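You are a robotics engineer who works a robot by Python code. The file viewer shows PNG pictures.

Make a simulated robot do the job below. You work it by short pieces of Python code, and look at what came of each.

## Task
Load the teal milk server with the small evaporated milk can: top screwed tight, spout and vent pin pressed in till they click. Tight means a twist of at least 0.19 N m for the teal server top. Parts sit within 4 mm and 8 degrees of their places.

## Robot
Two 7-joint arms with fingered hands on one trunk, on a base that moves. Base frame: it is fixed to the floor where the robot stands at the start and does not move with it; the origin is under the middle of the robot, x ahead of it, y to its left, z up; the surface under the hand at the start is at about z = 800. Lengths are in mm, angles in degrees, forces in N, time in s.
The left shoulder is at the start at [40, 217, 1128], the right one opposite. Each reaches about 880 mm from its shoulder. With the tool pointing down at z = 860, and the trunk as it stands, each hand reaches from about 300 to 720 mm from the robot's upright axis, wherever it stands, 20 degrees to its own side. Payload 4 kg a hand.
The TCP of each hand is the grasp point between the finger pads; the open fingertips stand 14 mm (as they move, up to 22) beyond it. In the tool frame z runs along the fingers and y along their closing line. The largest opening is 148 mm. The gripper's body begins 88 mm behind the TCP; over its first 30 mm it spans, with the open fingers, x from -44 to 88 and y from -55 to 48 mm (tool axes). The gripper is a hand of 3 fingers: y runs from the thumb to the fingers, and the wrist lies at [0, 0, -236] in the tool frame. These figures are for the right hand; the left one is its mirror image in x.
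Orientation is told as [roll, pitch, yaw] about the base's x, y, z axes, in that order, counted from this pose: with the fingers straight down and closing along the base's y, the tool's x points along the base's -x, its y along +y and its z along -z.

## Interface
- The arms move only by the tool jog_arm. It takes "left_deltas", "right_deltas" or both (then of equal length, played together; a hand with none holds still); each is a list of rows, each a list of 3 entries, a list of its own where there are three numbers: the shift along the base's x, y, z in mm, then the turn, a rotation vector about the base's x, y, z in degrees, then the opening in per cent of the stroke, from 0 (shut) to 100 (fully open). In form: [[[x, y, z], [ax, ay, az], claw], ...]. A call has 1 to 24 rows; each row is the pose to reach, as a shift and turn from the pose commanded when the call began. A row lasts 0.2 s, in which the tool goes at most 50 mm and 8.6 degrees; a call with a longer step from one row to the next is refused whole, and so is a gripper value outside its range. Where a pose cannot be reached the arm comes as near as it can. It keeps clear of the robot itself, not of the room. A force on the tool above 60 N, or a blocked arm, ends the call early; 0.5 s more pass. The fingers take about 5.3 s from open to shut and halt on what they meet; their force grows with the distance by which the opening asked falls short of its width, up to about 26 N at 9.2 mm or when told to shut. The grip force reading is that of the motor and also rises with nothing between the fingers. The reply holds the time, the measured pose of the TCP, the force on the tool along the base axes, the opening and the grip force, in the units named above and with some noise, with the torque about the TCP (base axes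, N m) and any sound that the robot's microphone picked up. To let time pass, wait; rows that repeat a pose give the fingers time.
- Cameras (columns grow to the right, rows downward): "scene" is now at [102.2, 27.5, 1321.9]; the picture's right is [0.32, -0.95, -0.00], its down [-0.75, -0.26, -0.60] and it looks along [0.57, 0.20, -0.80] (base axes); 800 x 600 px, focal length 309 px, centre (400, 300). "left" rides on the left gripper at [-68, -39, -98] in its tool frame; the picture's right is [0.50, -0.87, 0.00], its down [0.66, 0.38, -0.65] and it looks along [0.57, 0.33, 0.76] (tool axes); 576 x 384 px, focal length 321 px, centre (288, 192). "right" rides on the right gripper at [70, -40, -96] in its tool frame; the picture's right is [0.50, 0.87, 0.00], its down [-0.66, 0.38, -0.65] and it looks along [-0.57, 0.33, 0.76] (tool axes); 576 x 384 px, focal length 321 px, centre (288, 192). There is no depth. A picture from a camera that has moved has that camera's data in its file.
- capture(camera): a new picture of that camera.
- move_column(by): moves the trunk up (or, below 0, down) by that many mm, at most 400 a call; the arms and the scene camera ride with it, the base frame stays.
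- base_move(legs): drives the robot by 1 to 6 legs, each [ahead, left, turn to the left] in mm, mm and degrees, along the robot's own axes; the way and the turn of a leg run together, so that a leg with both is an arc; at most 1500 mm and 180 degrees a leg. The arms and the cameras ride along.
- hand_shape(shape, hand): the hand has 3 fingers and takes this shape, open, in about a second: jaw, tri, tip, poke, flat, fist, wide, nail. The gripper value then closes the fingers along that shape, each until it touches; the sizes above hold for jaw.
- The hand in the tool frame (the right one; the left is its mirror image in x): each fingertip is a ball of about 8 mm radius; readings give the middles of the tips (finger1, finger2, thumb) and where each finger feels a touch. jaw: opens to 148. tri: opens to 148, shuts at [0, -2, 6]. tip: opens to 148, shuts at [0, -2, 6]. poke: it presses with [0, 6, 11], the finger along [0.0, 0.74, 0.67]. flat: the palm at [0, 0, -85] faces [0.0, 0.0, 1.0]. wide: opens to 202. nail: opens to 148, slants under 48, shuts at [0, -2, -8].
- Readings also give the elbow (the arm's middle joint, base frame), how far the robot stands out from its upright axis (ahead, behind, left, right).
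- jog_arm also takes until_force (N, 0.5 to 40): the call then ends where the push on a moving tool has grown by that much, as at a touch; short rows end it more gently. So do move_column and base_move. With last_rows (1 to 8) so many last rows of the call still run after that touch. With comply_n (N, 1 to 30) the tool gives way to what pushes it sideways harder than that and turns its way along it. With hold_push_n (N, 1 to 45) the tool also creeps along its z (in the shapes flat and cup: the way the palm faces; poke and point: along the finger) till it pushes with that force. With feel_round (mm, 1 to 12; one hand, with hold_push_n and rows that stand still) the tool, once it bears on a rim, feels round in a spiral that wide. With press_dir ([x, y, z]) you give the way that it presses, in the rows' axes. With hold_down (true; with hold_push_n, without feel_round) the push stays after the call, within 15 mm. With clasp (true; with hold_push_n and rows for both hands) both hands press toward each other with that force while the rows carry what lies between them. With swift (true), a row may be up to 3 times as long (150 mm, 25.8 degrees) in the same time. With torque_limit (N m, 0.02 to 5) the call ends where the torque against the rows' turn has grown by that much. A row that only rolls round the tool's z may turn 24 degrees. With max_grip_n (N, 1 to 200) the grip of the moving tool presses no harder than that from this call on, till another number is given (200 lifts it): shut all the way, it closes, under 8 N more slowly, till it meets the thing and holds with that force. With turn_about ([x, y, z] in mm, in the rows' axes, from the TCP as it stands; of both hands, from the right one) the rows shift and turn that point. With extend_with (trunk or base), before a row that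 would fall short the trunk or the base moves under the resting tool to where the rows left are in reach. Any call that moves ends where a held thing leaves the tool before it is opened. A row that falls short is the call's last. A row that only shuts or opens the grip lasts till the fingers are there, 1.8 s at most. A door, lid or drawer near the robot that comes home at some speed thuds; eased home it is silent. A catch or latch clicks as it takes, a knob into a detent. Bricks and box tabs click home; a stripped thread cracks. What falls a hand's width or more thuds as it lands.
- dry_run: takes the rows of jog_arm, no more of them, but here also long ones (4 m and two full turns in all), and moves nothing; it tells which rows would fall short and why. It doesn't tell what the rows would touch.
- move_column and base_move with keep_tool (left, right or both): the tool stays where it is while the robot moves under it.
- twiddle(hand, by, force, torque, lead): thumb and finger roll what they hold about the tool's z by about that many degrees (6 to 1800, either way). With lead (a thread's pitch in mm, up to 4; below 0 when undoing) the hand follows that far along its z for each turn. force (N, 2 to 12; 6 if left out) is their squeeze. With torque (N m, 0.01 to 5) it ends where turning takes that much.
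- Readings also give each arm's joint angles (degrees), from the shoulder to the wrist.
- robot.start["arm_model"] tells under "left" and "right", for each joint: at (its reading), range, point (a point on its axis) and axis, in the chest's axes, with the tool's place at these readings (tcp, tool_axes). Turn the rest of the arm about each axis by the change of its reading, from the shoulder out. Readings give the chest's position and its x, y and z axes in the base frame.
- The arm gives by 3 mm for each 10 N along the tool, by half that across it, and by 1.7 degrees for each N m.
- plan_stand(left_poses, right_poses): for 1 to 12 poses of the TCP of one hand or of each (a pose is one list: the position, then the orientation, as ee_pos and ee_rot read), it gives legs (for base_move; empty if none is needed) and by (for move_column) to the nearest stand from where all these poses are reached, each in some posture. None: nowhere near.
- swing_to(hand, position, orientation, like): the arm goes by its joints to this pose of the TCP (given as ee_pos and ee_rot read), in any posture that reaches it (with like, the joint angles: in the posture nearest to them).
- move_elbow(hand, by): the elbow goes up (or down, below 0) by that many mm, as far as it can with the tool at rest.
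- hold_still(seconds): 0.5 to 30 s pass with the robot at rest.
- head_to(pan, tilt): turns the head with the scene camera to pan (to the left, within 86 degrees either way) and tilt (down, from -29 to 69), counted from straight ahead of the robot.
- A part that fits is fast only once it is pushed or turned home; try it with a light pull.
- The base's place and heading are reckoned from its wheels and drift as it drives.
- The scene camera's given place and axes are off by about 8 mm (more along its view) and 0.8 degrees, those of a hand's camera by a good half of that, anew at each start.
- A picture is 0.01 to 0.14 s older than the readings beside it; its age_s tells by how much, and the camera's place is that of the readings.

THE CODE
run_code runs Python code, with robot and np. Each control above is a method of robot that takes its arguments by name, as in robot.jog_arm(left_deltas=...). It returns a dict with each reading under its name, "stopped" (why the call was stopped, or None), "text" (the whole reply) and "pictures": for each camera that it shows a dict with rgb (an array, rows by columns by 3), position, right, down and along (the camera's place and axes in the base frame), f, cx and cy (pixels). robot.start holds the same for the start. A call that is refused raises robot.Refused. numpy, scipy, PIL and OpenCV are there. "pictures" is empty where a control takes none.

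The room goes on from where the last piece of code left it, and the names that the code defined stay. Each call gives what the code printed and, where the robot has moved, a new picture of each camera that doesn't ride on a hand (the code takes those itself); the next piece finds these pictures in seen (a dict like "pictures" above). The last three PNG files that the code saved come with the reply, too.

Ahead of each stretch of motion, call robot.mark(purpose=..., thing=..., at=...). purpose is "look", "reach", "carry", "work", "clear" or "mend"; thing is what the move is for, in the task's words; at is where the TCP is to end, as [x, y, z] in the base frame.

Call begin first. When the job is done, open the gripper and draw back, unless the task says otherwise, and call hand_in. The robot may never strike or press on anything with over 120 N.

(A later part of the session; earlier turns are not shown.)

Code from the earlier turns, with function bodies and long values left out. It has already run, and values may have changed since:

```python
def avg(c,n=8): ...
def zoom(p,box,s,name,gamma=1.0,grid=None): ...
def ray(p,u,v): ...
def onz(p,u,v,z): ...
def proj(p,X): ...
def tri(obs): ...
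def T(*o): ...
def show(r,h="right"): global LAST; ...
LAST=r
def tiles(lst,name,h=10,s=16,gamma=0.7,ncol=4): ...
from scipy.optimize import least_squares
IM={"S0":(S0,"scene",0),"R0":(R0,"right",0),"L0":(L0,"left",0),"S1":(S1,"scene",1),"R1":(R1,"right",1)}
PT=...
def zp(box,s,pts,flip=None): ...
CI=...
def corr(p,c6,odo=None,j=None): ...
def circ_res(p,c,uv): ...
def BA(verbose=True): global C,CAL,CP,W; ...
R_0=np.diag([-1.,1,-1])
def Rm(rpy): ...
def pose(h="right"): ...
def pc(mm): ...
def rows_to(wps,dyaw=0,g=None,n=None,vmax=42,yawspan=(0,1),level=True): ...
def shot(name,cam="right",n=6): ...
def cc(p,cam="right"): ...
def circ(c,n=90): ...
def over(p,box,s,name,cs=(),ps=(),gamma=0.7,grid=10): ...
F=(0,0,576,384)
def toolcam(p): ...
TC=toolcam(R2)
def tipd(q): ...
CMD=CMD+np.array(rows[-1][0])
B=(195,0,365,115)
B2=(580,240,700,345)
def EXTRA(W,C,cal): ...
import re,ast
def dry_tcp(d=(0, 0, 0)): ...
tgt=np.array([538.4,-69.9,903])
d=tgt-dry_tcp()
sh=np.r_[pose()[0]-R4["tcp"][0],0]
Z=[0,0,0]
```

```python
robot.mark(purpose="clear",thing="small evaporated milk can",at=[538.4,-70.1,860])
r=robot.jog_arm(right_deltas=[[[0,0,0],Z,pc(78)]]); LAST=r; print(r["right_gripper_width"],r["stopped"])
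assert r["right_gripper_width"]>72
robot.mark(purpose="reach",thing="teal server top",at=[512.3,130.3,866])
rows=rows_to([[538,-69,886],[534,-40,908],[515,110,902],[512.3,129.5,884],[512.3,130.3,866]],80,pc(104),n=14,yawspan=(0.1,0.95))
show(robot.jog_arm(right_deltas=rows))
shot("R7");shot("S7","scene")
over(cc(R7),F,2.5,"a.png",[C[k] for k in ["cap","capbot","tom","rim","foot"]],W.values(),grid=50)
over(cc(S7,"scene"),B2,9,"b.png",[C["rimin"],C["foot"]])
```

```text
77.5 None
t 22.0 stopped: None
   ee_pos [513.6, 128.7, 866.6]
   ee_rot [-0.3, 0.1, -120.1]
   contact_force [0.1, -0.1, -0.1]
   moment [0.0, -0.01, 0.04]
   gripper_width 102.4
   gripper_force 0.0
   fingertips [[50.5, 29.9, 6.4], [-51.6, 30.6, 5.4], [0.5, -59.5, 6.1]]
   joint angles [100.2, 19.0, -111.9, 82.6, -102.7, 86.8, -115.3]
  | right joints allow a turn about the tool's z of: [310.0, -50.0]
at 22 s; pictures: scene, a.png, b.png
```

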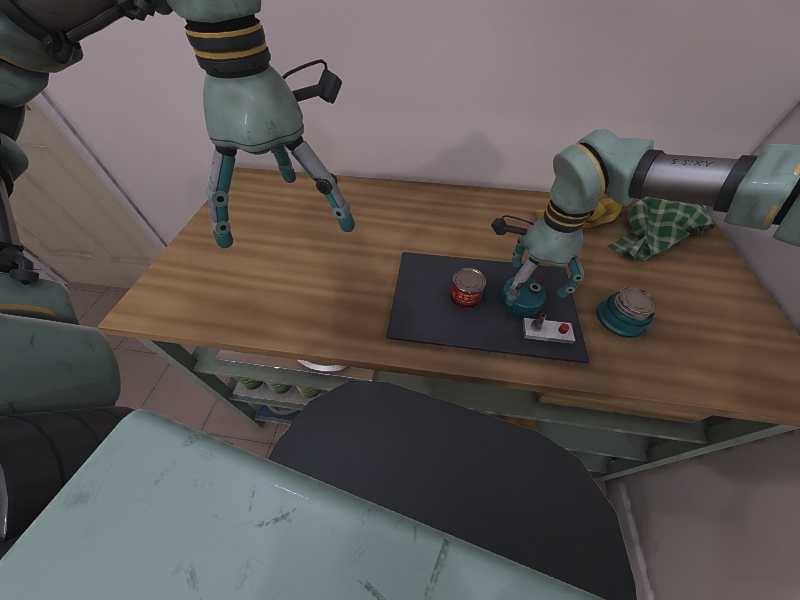

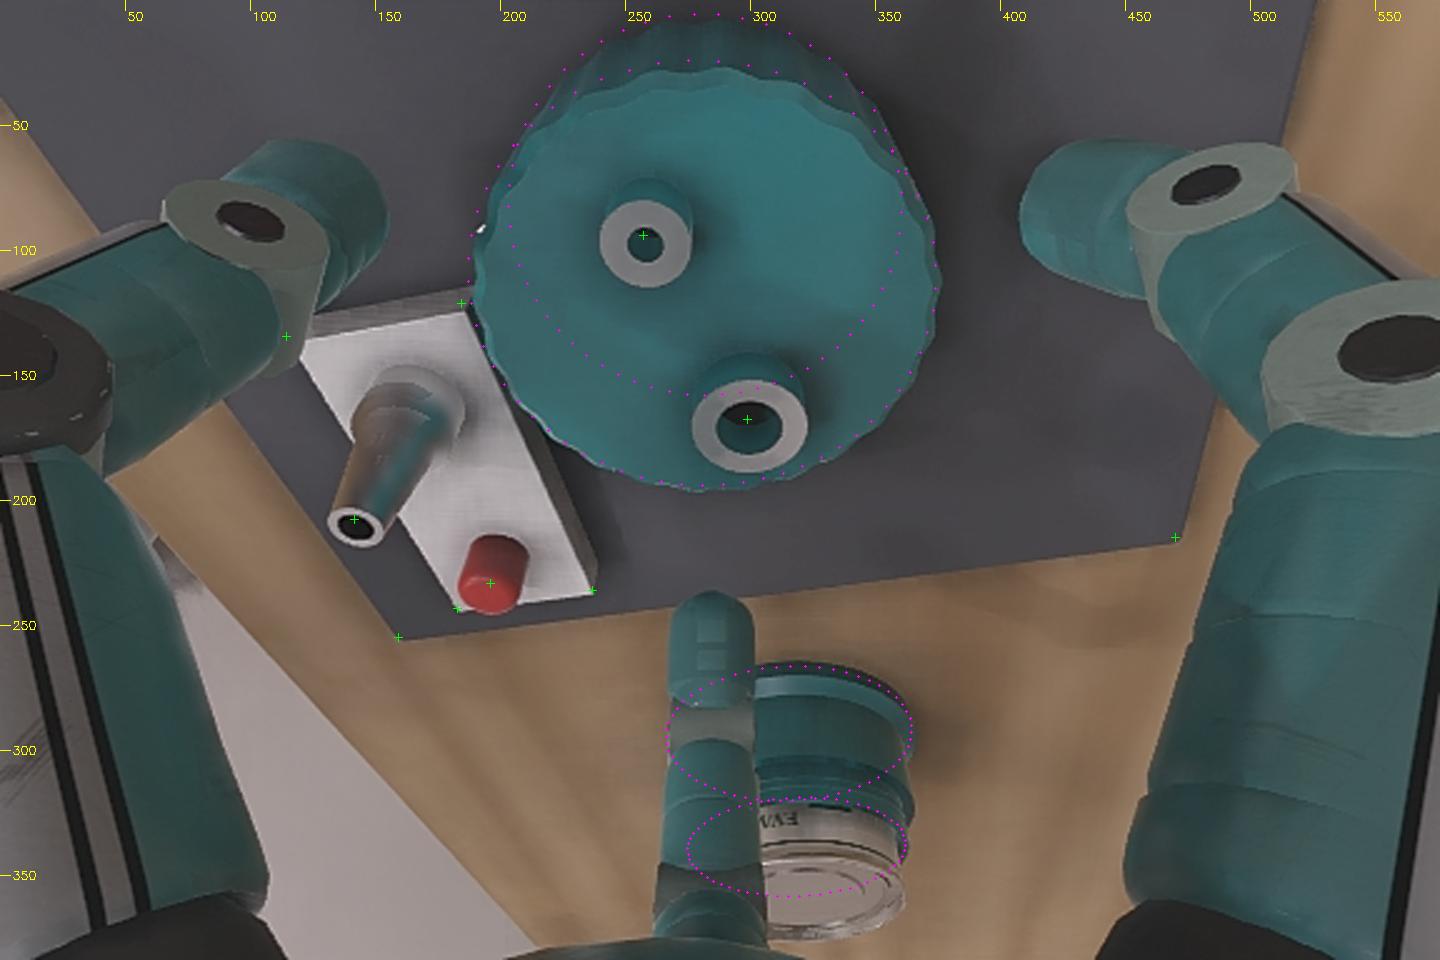

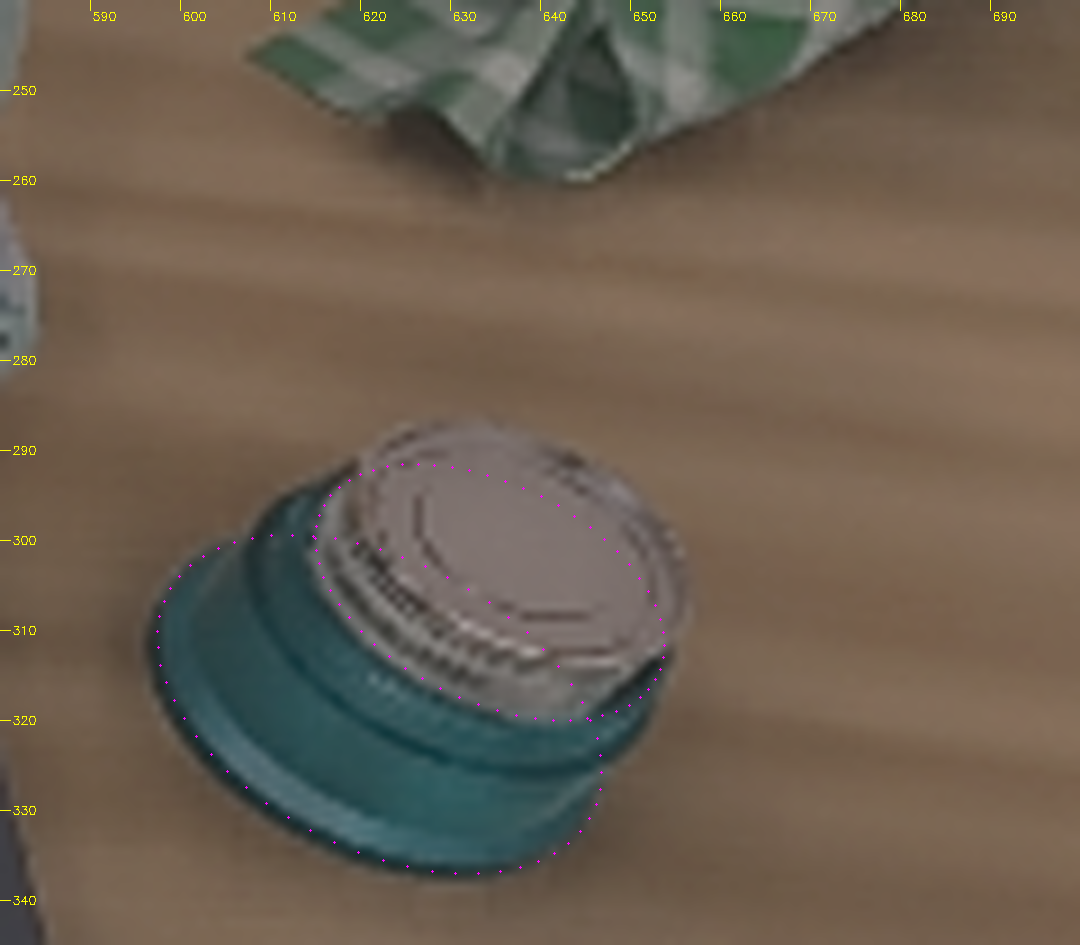

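```python
zoom(R7,(110,110,250,265),7,"a.png",0.75,10)
zoom(R7,(180,0,385,205),5,"b.png",0.65,10)
zoom(R7,(285,255,380,384),8,"c.png",0.55,10)
```

```text
at 22 s; pictures: a.png, b.png, c.png
```

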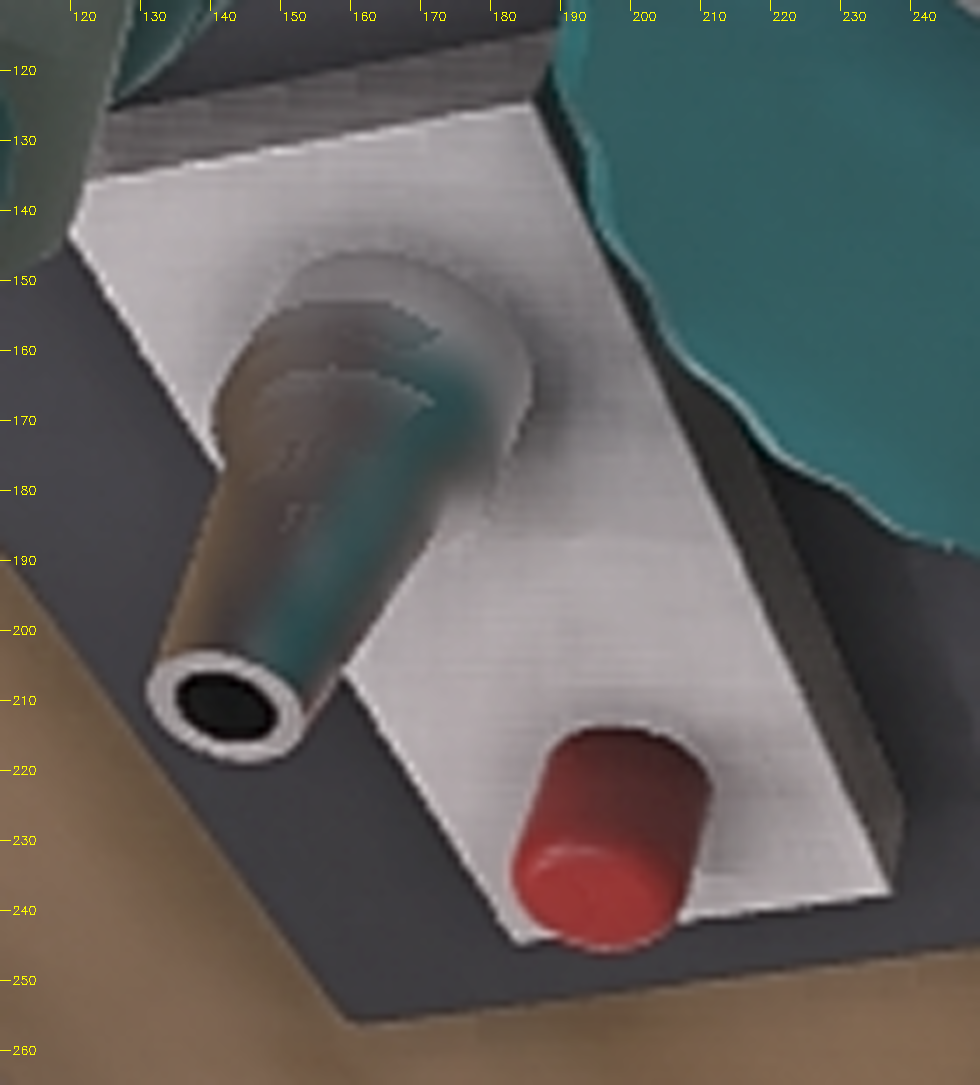

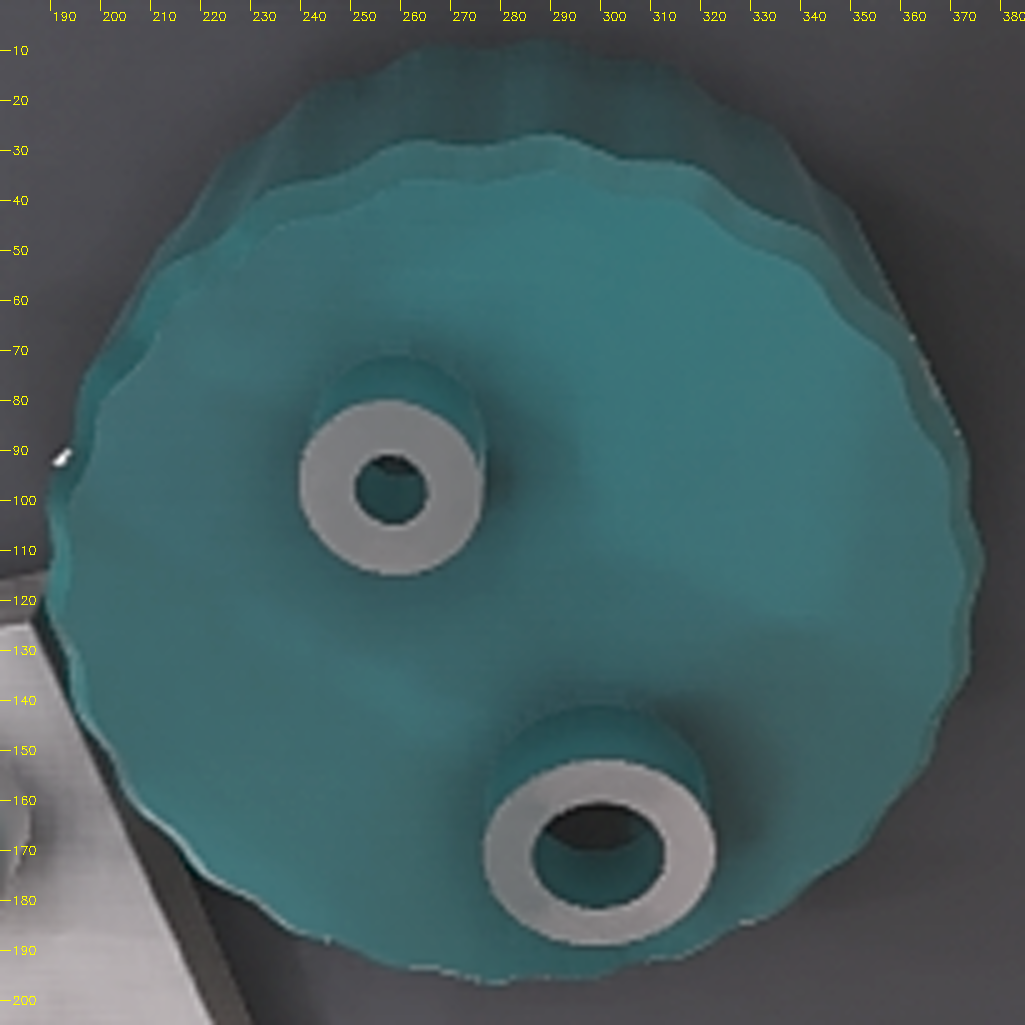

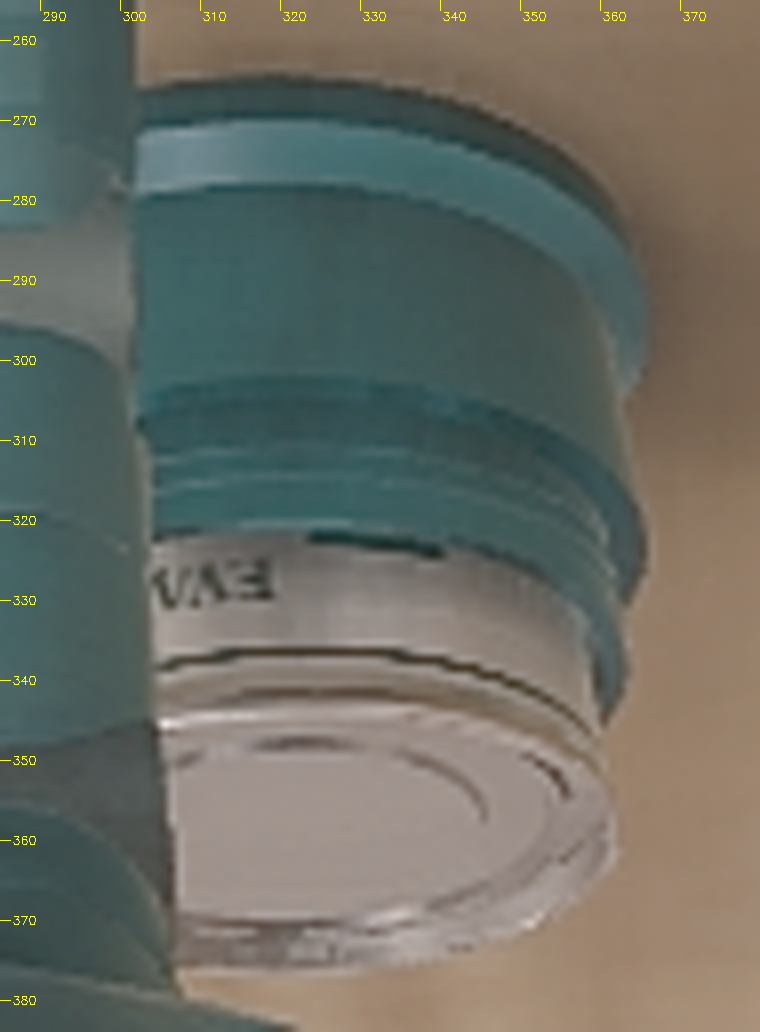

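```python
IM["R7"]=(R7,"right",1)
Ba=(110,110,250,265);Bb=(180,0,385,205);Bc=(285,255,380,384)
for k,uv in {"spout":(227,706),"hBL":(533,101),"hBR":(892,892),"hFR":(517,945),"mFR":(347,1026),"pin":(597,901)}.items(): PT[k]["R7"]=zp(Ba,7,[uv])[0]
for k,uv in {"small":(392,490),"big":(599,857)}.items(): PT[k]["R7"]=zp(Bb,5,[uv])[0]
PT["mBR"]["R7"]=(1181/2.5,542.5/2.5)
CI["cap"]["obs"]["R7"]=zp(Bb,5,[(50,550),(170,265),(480,142),(800,232),(978,560),(870,830),(520,980),(180,858)])
CI["capbot"]["obs"]["R7"]=zp(Bb,5,[(520,44),(330,84),(720,102),(210,182),(830,192)])
CI["rim"]["obs"]["R7"]=zp(Bc,8,[(300,519),(480,541),(590,600),(627,670)])
CI["foot"]["obs"]["R7"]=zp(Bc,8,[(280,97),(500,135),(620,220),(650,310)])
def fitc(p,uv,z=None,r=None,xy=None,x0=None):
    uv=np.asarray(uv,float)
    if x0 is None:
        X=np.array([onz(p,u,v,z if z else 840) for u,v in uv]); x0=np.r_[X.mean(0),np.linalg.norm(X-X.mean(0),axis=1).mean()]
    def f(c): return np.r_[circ_res(p,c,uv),0 if z is None else (c[2]-z)*100,0 if r is None else (c[3]-r)*100,[0,0] if xy is None else (c[:2]-xy)*100]
    return least_squares(f,x0).x
BA()
p=CP["R7"]
print("big in",fitc(p,zp(Bb,5,[(533,857),(599,802),(666,855),(599,910)]),z=W["big"][2]))
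print("big out",fitc(p,zp(Bb,5,[(483,855),(599,759),(717,850),(599,946)]),z=W["big"][2]))
print("small in",fitc(p,zp(Bb,5,[(355,490),(391,454),(429,490),(393,525)]),z=W["big"][2]))
print("small out",fitc(p,zp(Bb,5,[(299,487),(389,400),(484,488),(395,576)]),z=W["big"][2]))
print("captop",fitc(p,zp(Bb,5,[(72,540),(290,225),(490,180),(790,262),(963,570),(520,976),(180,850)]),xy=C["cap"][:2]))
print("spout tip",fitc(p,zp(Ba,7,[(146,692),(210,650),(304,718),(243,763)]),z=W["spout"][2]))
print("spout base",fitc(p,zp(Ba,7,[(290,280),(365,252),(470,285),(532,375),(520,425)]),xy=W["spout"][:2],x0=[446,98,819,10]))
print("spout collar top",fitc(p,zp(Ba,7,[(213,420),(255,335),(340,299),(440,335)]),xy=W["spout"][:2],x0=[446,98,825,10]))
print("spout cone start",fitc(p,zp(Ba,7,[(265,392),(335,370),(432,403)]),xy=W["spout"][:2],x0=[446,98,828,8]))
print("pin base",fitc(p,zp(Ba,7,[(550,760),(620,727),(690,750),(712,790)]),z=W["hBR"][2]))
print("shoulder",fitc(p,zp(Bc,8,[(150,388),(300,376),(500,410),(620,485),(647,550)]),xy=C["rim"][:2],x0=[539,-71,830,41]))
print("cantop",fitc(p,zp(Bc,8,[(200,712),(330,699),(520,735),(620,835),(520,935),(320,975)]),r=32.4,x0=[539,-71,860,32]))
print(dry_tcp(),pose())
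```

```text
rms 0.7230928268485652 {'scene': array([ 2.17,  0.23, -5.  ,  0.17,  0.18,  0.25]), 'right': array([ 2.35,  7.75,  1.  , -0.21, -0.16,  0.43]), 'left': array([ 0.74,  1.02, -0.07, -0.39,  0.2 , -0.02])} sd right [0.32 0.43 0.49 0.09 0.09 0.09] odo [ 0.91 -1.38  0.04]
big [520.23 113.43 850.28] [0.34 0.36 0.78] 0.3
small [503.86 148.85 850.05] [0.33 0.34 0.8 ] 0.2
spout [446.15  97.44 859.04] [0.32 0.33 0.74] 0.2
pin [455.44  48.16 833.35] [0.37 0.41 0.83] 0.7
hBR [478.65  32.21 819.27] [0.38 0.4  0.79] 0.3
hFR [439.44  24.79 819.36] [0.4  0.39 0.78] 0.3
hFL [423.12 113.63 819.22] [0.4  0.42 0.8 ] 0.6
hBL [462.19 120.89 819.32] [0.34 0.34 0.78] 0.4
mBR [644.14  38.71 806.7 ] [0.58 0.53 0.82] 0.5
mFR [410.4   -4.64 806.59] [0.47 0.44 0.81] 0.7
mFL [341.83 366.35 806.52] [0.57 0.7  0.83] 0.3
mBL [575.2  410.12 806.57] [0.84 0.78 0.84] 0.2
milk [412.06 321.72 863.21  32.38] [0.42 0.55 0.9  0.14] 1.6
tom [485.88 242.42 863.01  32.68] [0.5  0.43 0.94 0.15] 0.6
rim [539.32 -71.6  844.7   36.73] [0.44 0.45 0.77 0.14] 0.8
rimin [539.08 -71.6  844.95  34.11] [0.45 0.45 0.79 0.15] 1.0
foot [539.34 -71.53 802.73  46.19] [0.45 0.46 0.84 0.15] 0.8
cap [512.47 129.93 839.78  41.06] [0.32 0.31 0.77 0.13] 1.1
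capbot [512.45 129.93 807.26  40.81] [0.33 0.32 0.93 0.21] 0.9
h_top [543.82 -75.07 914.95  32.37] [0.51 0.45 0.74 0.15] 0.8
h_bot [543.32 -74.93 858.78  32.23] [0.51 0.47 1.   0.26] 0.6
big in [520.27 113.35 850.28   6.11]
big out [520.31 113.4  850.28  10.68]
small in [503.88 148.95 850.28   2.86]
small out [503.85 148.84 850.28   7.13]
captop [512.47 129.93 841.63  39.05]
spout tip [445.98  97.29 859.04   5.18]
spout base [446.15  97.44 819.46  10.49]
spout collar top [446.15  97.44 827.98  11.35]
spout cone start [446.15  97.44 830.41   7.53]
pin base [455.52  48.23 819.27   7.68]
shoulder [539.32 -71.6  832.07  40.9 ]
cantop [538.04 -60.47 865.18  32.4 ]
[511.5  129.32 866.22] (array([513.6, 128.7, 866.6]), array([  -0.3,    0.1, -120.1]))
at 22 s; pictures: scene
```

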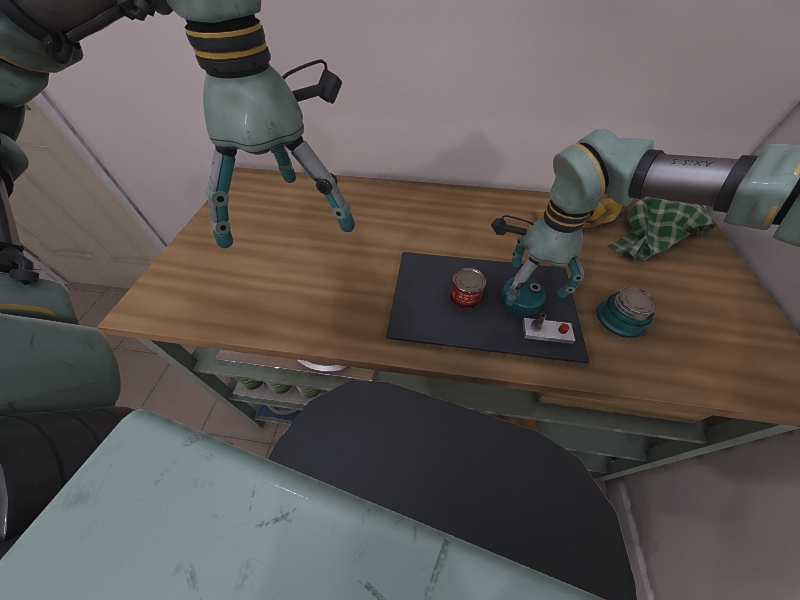

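```python
tgt=np.array([512.5,129.9,833]); d=tgt-dry_tcp()
robot.mark(purpose="reach",thing="teal server top",at=list(tgt))
rows=[[list(d*[min(1,2*s),min(1,2*s),s]),Z,pc(92)] for s in (.25,.6,.88,1)]+[[list(d),Z,0]]
show(robot.jog_arm(right_deltas=rows,max_grip_n=22))
shot("R8")
over(cc(R8),F,2.5,"a.png",[C[k] for k in ["cap","capbot"]],W.values(),grid=50)
```

```text
t 24.3 stopped: None
   ee_pos [514.7, 128.7, 833.9]
   ee_rot [-0.3, 0.1, -120.1]
   contact_force [0.6, -0.5, 0.0]
   moment [-0.01, -0.03, 0.01]
   gripper_width 75.0
   gripper_force 21.8
   fingertips [[40.1, 24.5, 5.8], [-38.1, 21.6, 5.3], [0.4, -46.3, 5.4]]
   joint angles [96.9, 18.5, -112.6, 81.8, -104.3, 84.0, -113.8]
  | right_touch: [[36.5, 21.4, 5.8], [-33.5, 19.8, 6.4], [1.2, -40.6, 6.4]]
  | right joints allow a turn about the tool's z of: [310.0, -50.0]
at 24 s; pictures: scene, a.png
```

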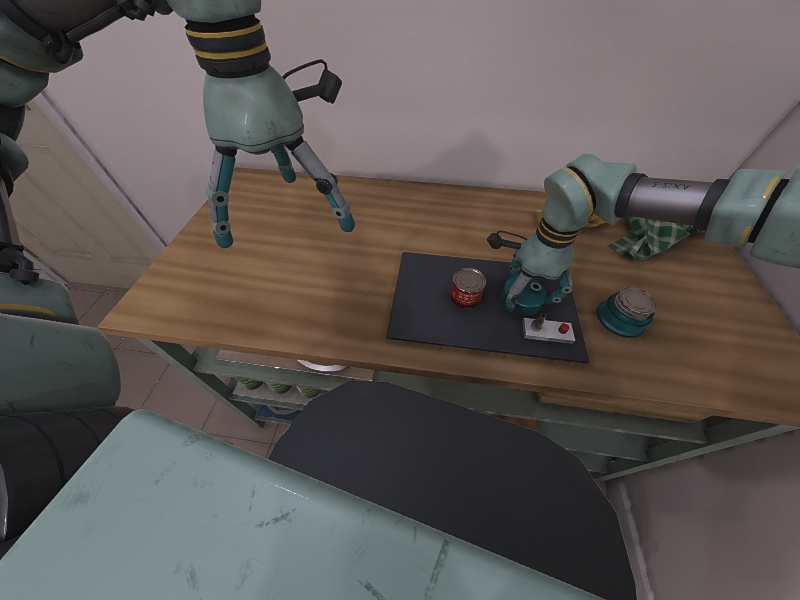

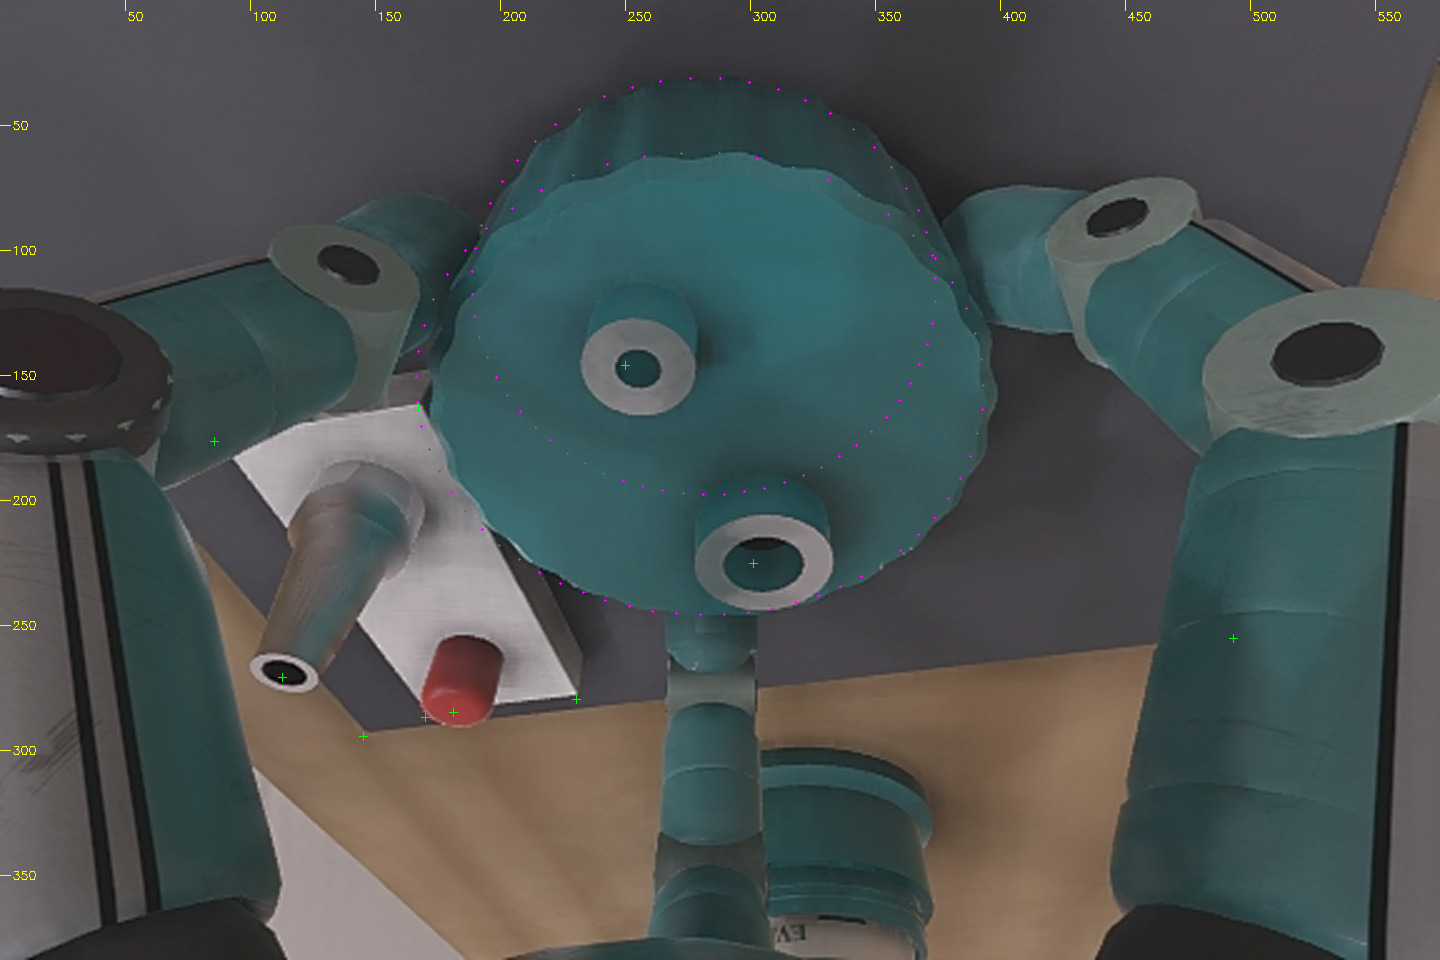

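```python
robot.mark(purpose="carry",thing="teal server top",at=[539.3,-72.8,895])
rows=rows_to([[515,128,868],[519,100,903],[536,-45,908],[539.3,-72.8,895]],0,0,n=11)
show(robot.jog_arm(right_deltas=rows))
shot("R9");shot("S9","scene")
CAPOFF=np.array([-0.5,1.2,0])
def capc(): 
    t=pose()[0]+CAPOFF; return [np.r_[t[:2],t[2]-26.7,40.9],np.r_[t[:2],t[2]+5.9,41.06]]
over(cc(R9),(150,0,420,260),4,"a.png",[C["foot"]]+capc(),gamma=.6)
over(cc(S9,"scene"),B2,9,"b.png",[C["rimin"],C["foot"]]+capc())
```

```text
t 27.8 stopped: None
   ee_pos [536.9, -71.0, 894.1]
   ee_rot [0.1, -0.4, -120.1]
   contact_force [0.3, 1.1, -0.4]
   moment [0.0, 0.0, 0.01]
   gripper_width 74.9
   gripper_force 21.9
   fingertips [[39.8, 22.9, 5.9], [-38.1, 21.6, 5.3], [-0.3, -45.7, 6.6]]
   joint angles [105.5, 38.3, -117.7, 78.4, -100.8, 89.8, -141.2]
  | right_touch: [[35.7, 20.5, 5.5], [-34.4, 19.6, 5.3], [1.3, -41.4, 5.6]]
  | right joints allow a turn about the tool's z of: [340.0, -30.0]
at 28 s; pictures: scene, a.png, b.png
```

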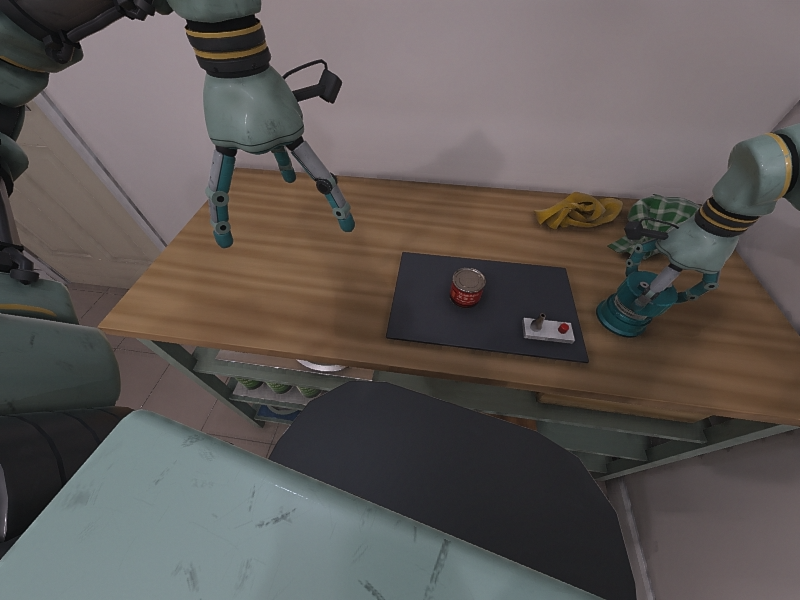

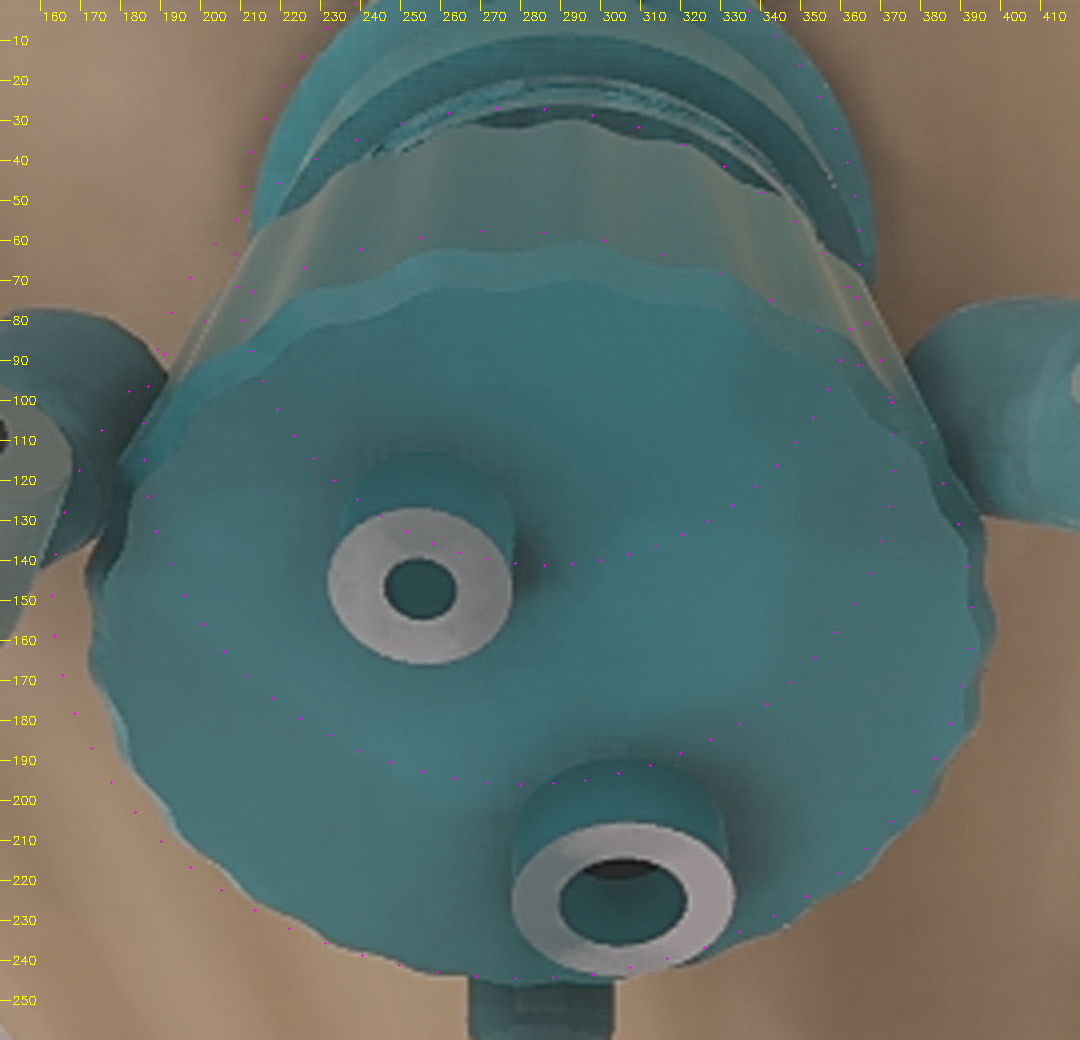

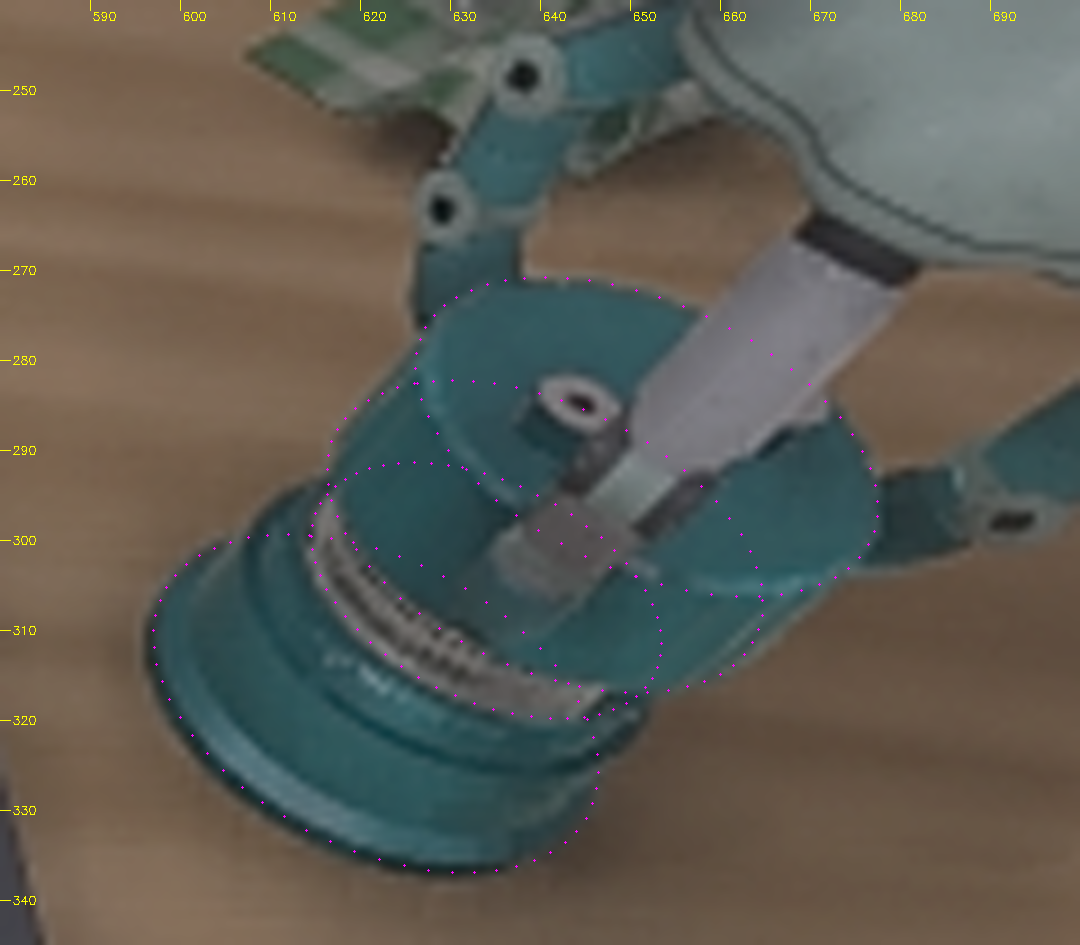

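```python
for i in range(4): print(robot.capture(camera="right")["pictures"]["right"]["position"])
for n in ["R2","R3","R4","R5","R6","R7","R8","R9"]: print(n,toolcam(globals()[n])["position"])
Bd=(150,0,420,260)
p=cc(R9)
foot=fitc(p,zp(Bd,4,[(253,215),(275,110),(325,35),(360,3),(765,3),(826,86),(865,170),(877,250)]),z=C["foot"][2],r=C["foot"][3])
sho=fitc(p,zp(Bd,4,[(565,33),(440,57),(340,128),(280,205),(690,62),(790,135),(855,235)]),z=832)
capt=fitc(p,zp(Bd,4,[(87,610),(200,365),(520,245),(830,320),(995,610),(870,870),(540,984),(200,857)]),r=41.06,x0=[539,-71,900,41])
capb=fitc(p,zp(Bd,4,[(520,122),(350,163),(260,228),(690,146),(790,200)]),z=capt[2]-32.5,r=40.8)
print(foot,sho,capt,capb)
print("small",onz(p,*zp(Bd,4,[(420,589)])[0],capt[2]+10.3),"big",onz(p,*zp(Bd,4,[(623,902)])[0],capt[2]+10.3))
q=cc(S9,"scene")
print(fitc(q,zp(B2,9,[(150,640),(195,745),(310,835),(450,873),(550,846),(190,562)]),z=C["foot"][2],r=C["foot"][3]))
print(fitc(q,zp(B2,9,[(417,355),(460,292),(570,277),(700,315),(879,510),(850,573),(750,592),(500,492)]),z=capt[2],r=41.06))
print(tri([(p,*zp(Bd,4,[(420,589)])[0]),(q,*zp(B2,9,[(579,403)])[0])]))
```

```text
[538.2   9.  989. ]
[538.2   9.  989. ]
[538.2   9.  989. ]
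[538.2   9.  989. ]
R2 [ 69.62 -40.35 -94.82]
R3 [ 71.63 -41.73 -96.75]
R4 [ 69.23 -38.61 -96.18]
R5 [ 70.13 -40.07 -96.41]
R6 [ 70.4  -40.34 -95.04]
R7 [ 69.68 -40.11 -96.27]
R8 [ 69.5  -41.62 -95.76]
R9 [ 69.2  -38.83 -95.45]
[541.28 -70.72 802.73  46.19] [541.09 -70.76 832.    40.44] [539.07 -70.67 899.83  41.06] [538.83 -70.53 867.33  40.8 ]
small [529.96 -52.05 910.13] big [546.48 -87.44 910.13]
[538.91 -70.68 802.73  46.19]
[537.27 -70.63 899.83  41.06]
(array([529.82, -52.71, 909.  ]), [array([-0. , -0.2]), array([ 0.1, -0. ])])
at 28 s; pictures: none, as the robot has not moved
```

```python
robot.mark(purpose="carry",thing="teal server top",at=[539,-71,868])
rows=[[[2.0*min(1,z/8),-0.1,-z],[0,0.3*min(1,z/8),0],0] for z in [4,9,14,18,21,23,25,27,29,31,33]]
show(robot.jog_arm(right_deltas=rows,until_force=4))
shot("R10");shot("S10","scene")
over(cc(R10),Bd,4,"a.png",[C["foot"]]+capc(),gamma=.6)
over(cc(S10,"scene"),B2,9,"b.png",[C["foot"]],gamma=.55)
```

```text
t 30.8 stopped: stopped in row 11 (right hand): the force on the tool changed by as much as was asked; the commanded pose now lies on the row's line, as far along as the tool got
   ee_pos [539.7, -71.2, 864.4]
   ee_rot [0.0, -0.3, -120.1]
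   contact_force [-0.3, -0.6, 1.4]
   moment [0.05, 0.01, -0.02]
   gripper_width 74.9
   gripper_force 22.1
   fingertips [[39.8, 22.9, 5.9], [-37.9, 21.7, 5.2], [0.5, -46.0, 6.1]]
   joint angles [102.0, 38.0, -117.4, 77.5, -101.4, 86.7, -140.0]
  | right_touch: [[36.3, 21.4, 5.2], [-34.7, 19.0, 4.7], [0.8, -41.2, 5.9]]
  | right joints allow a turn about the tool's z of: [320.0, -30.0]
  | stopped in row 11 (right hand): the force on the tool changed by as much as was asked; the commanded pose now lies on the row's line, as far along as the tool got
at 31 s; pictures: scene, a.png, b.png
```

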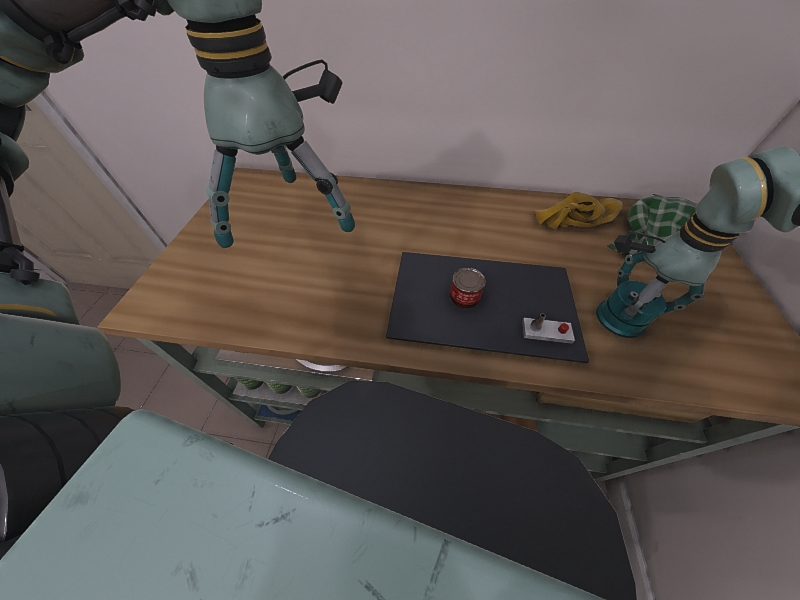

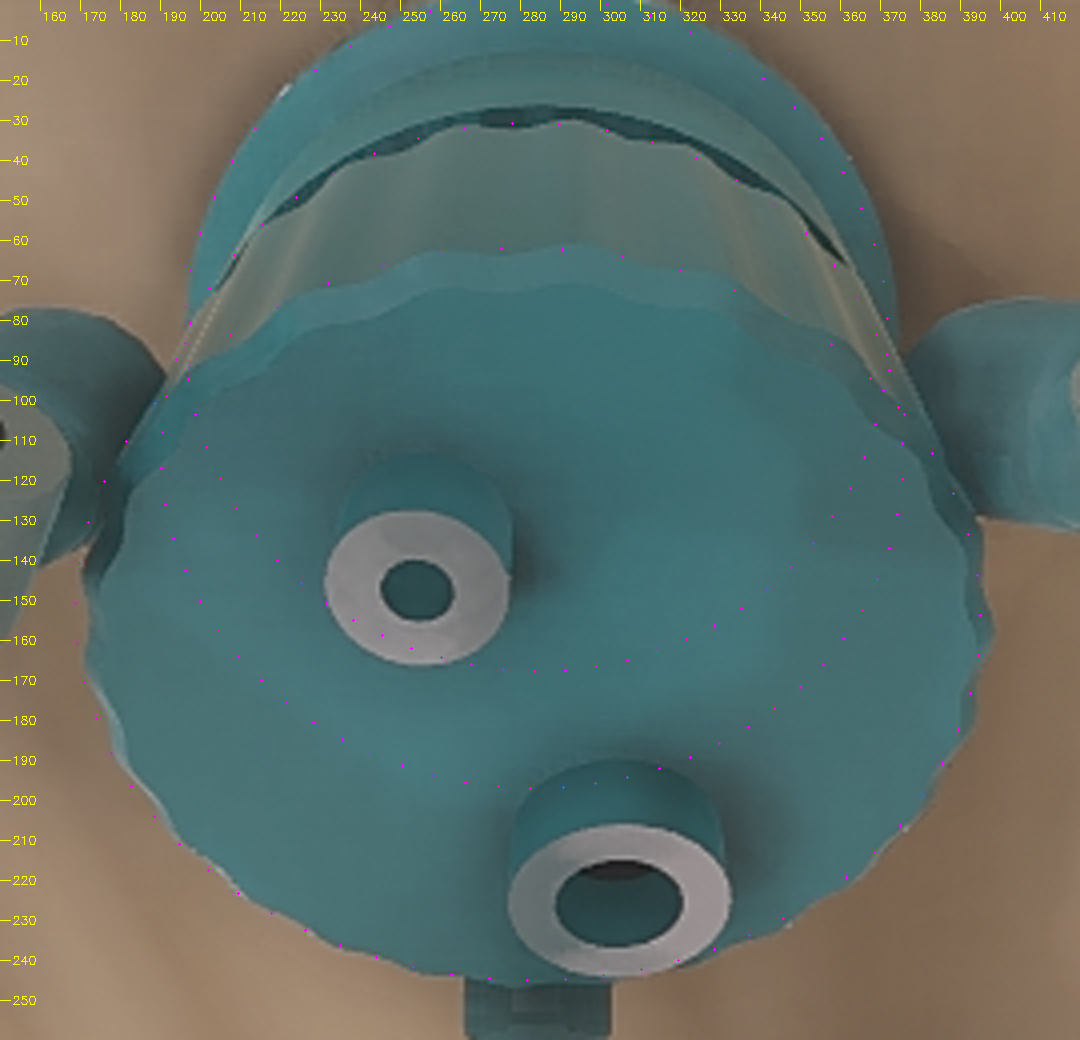

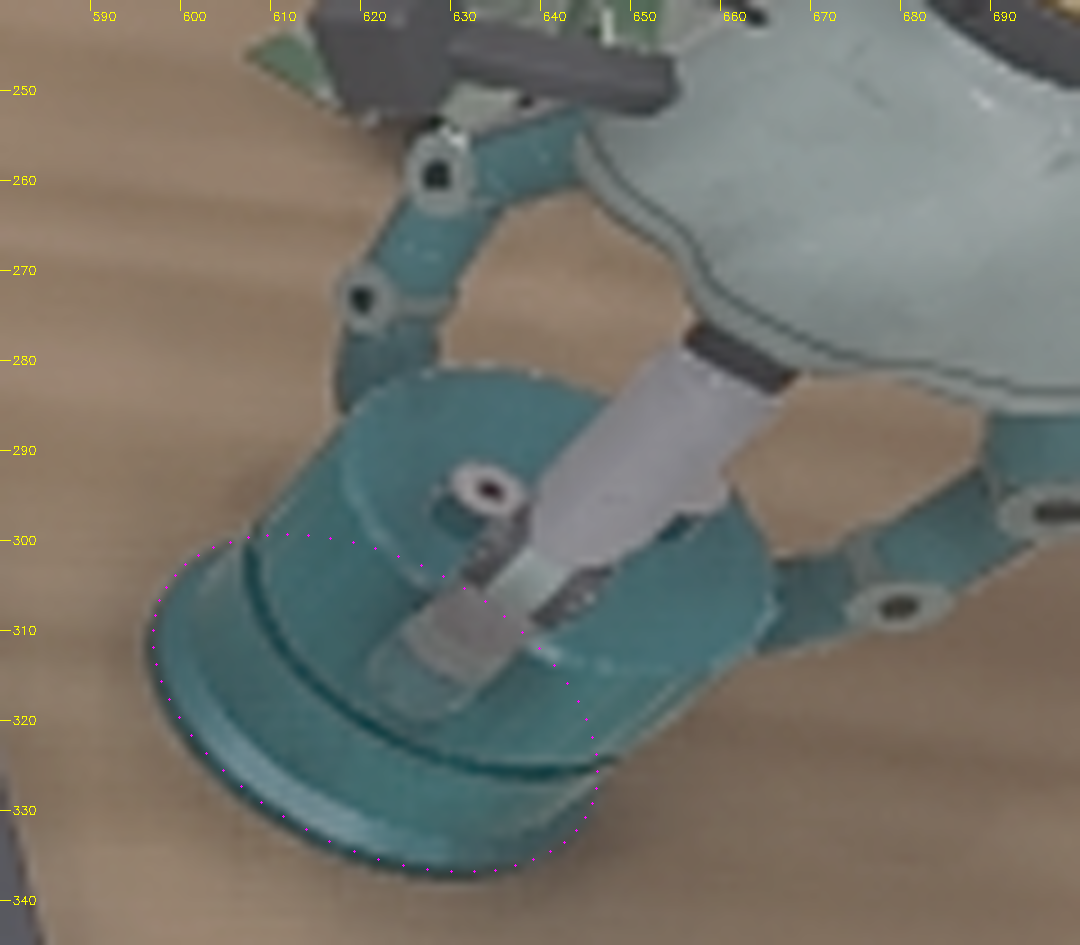

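```python
robot.mark(purpose="work",thing="teal server top",at=[539.5,-71.2,861])
ang=np.cumsum([5,9]+[13.5]*21+[9]); print(ang[-1])
rows=[[Z,[0,0,-float(a)],0] for a in ang]
try:
    r=robot.jog_arm(right_deltas=rows,hold_push_n=8,torque_limit=0.16,turn_about=[0.2,1.0,0])
except robot.Refused as e:
    print("refused",e); r=None
if r:
    show(r)
    shot("R11");shot("S11","scene")
    over(cc(R11),Bd,4,"a.png",[C["foot"]],gamma=.6)
    over(cc(S11,"scene"),B2,9,"b.png",[C["foot"]],gamma=.55)
```

```text
306.5
t 36.2 stopped: None
   ee_pos [540.3, -70.7, 861.0]
   ee_rot [0.0, -0.4, -66.3]
   contact_force [1.1, -0.7, 6.3]
   moment [0.06, 0.08, -0.01]
   gripper_width 74.9
   gripper_force 22.2
   fingertips [[40.3, 23.5, 5.1], [-37.5, 21.6, 5.0], [0.5, -46.0, 6.1]]
   joint angles [86.8, 40.4, -89.6, 77.0, -126.3, 106.4, 159.2]
  | right_touch: [[36.4, 20.5, 4.8], [-34.2, 19.2, 4.9], [1.5, -41.9, 6.4]]
  | right joints allow a turn about the tool's z of: [30.0, -330.0]
at 36 s; pictures: scene, a.png, b.png
```

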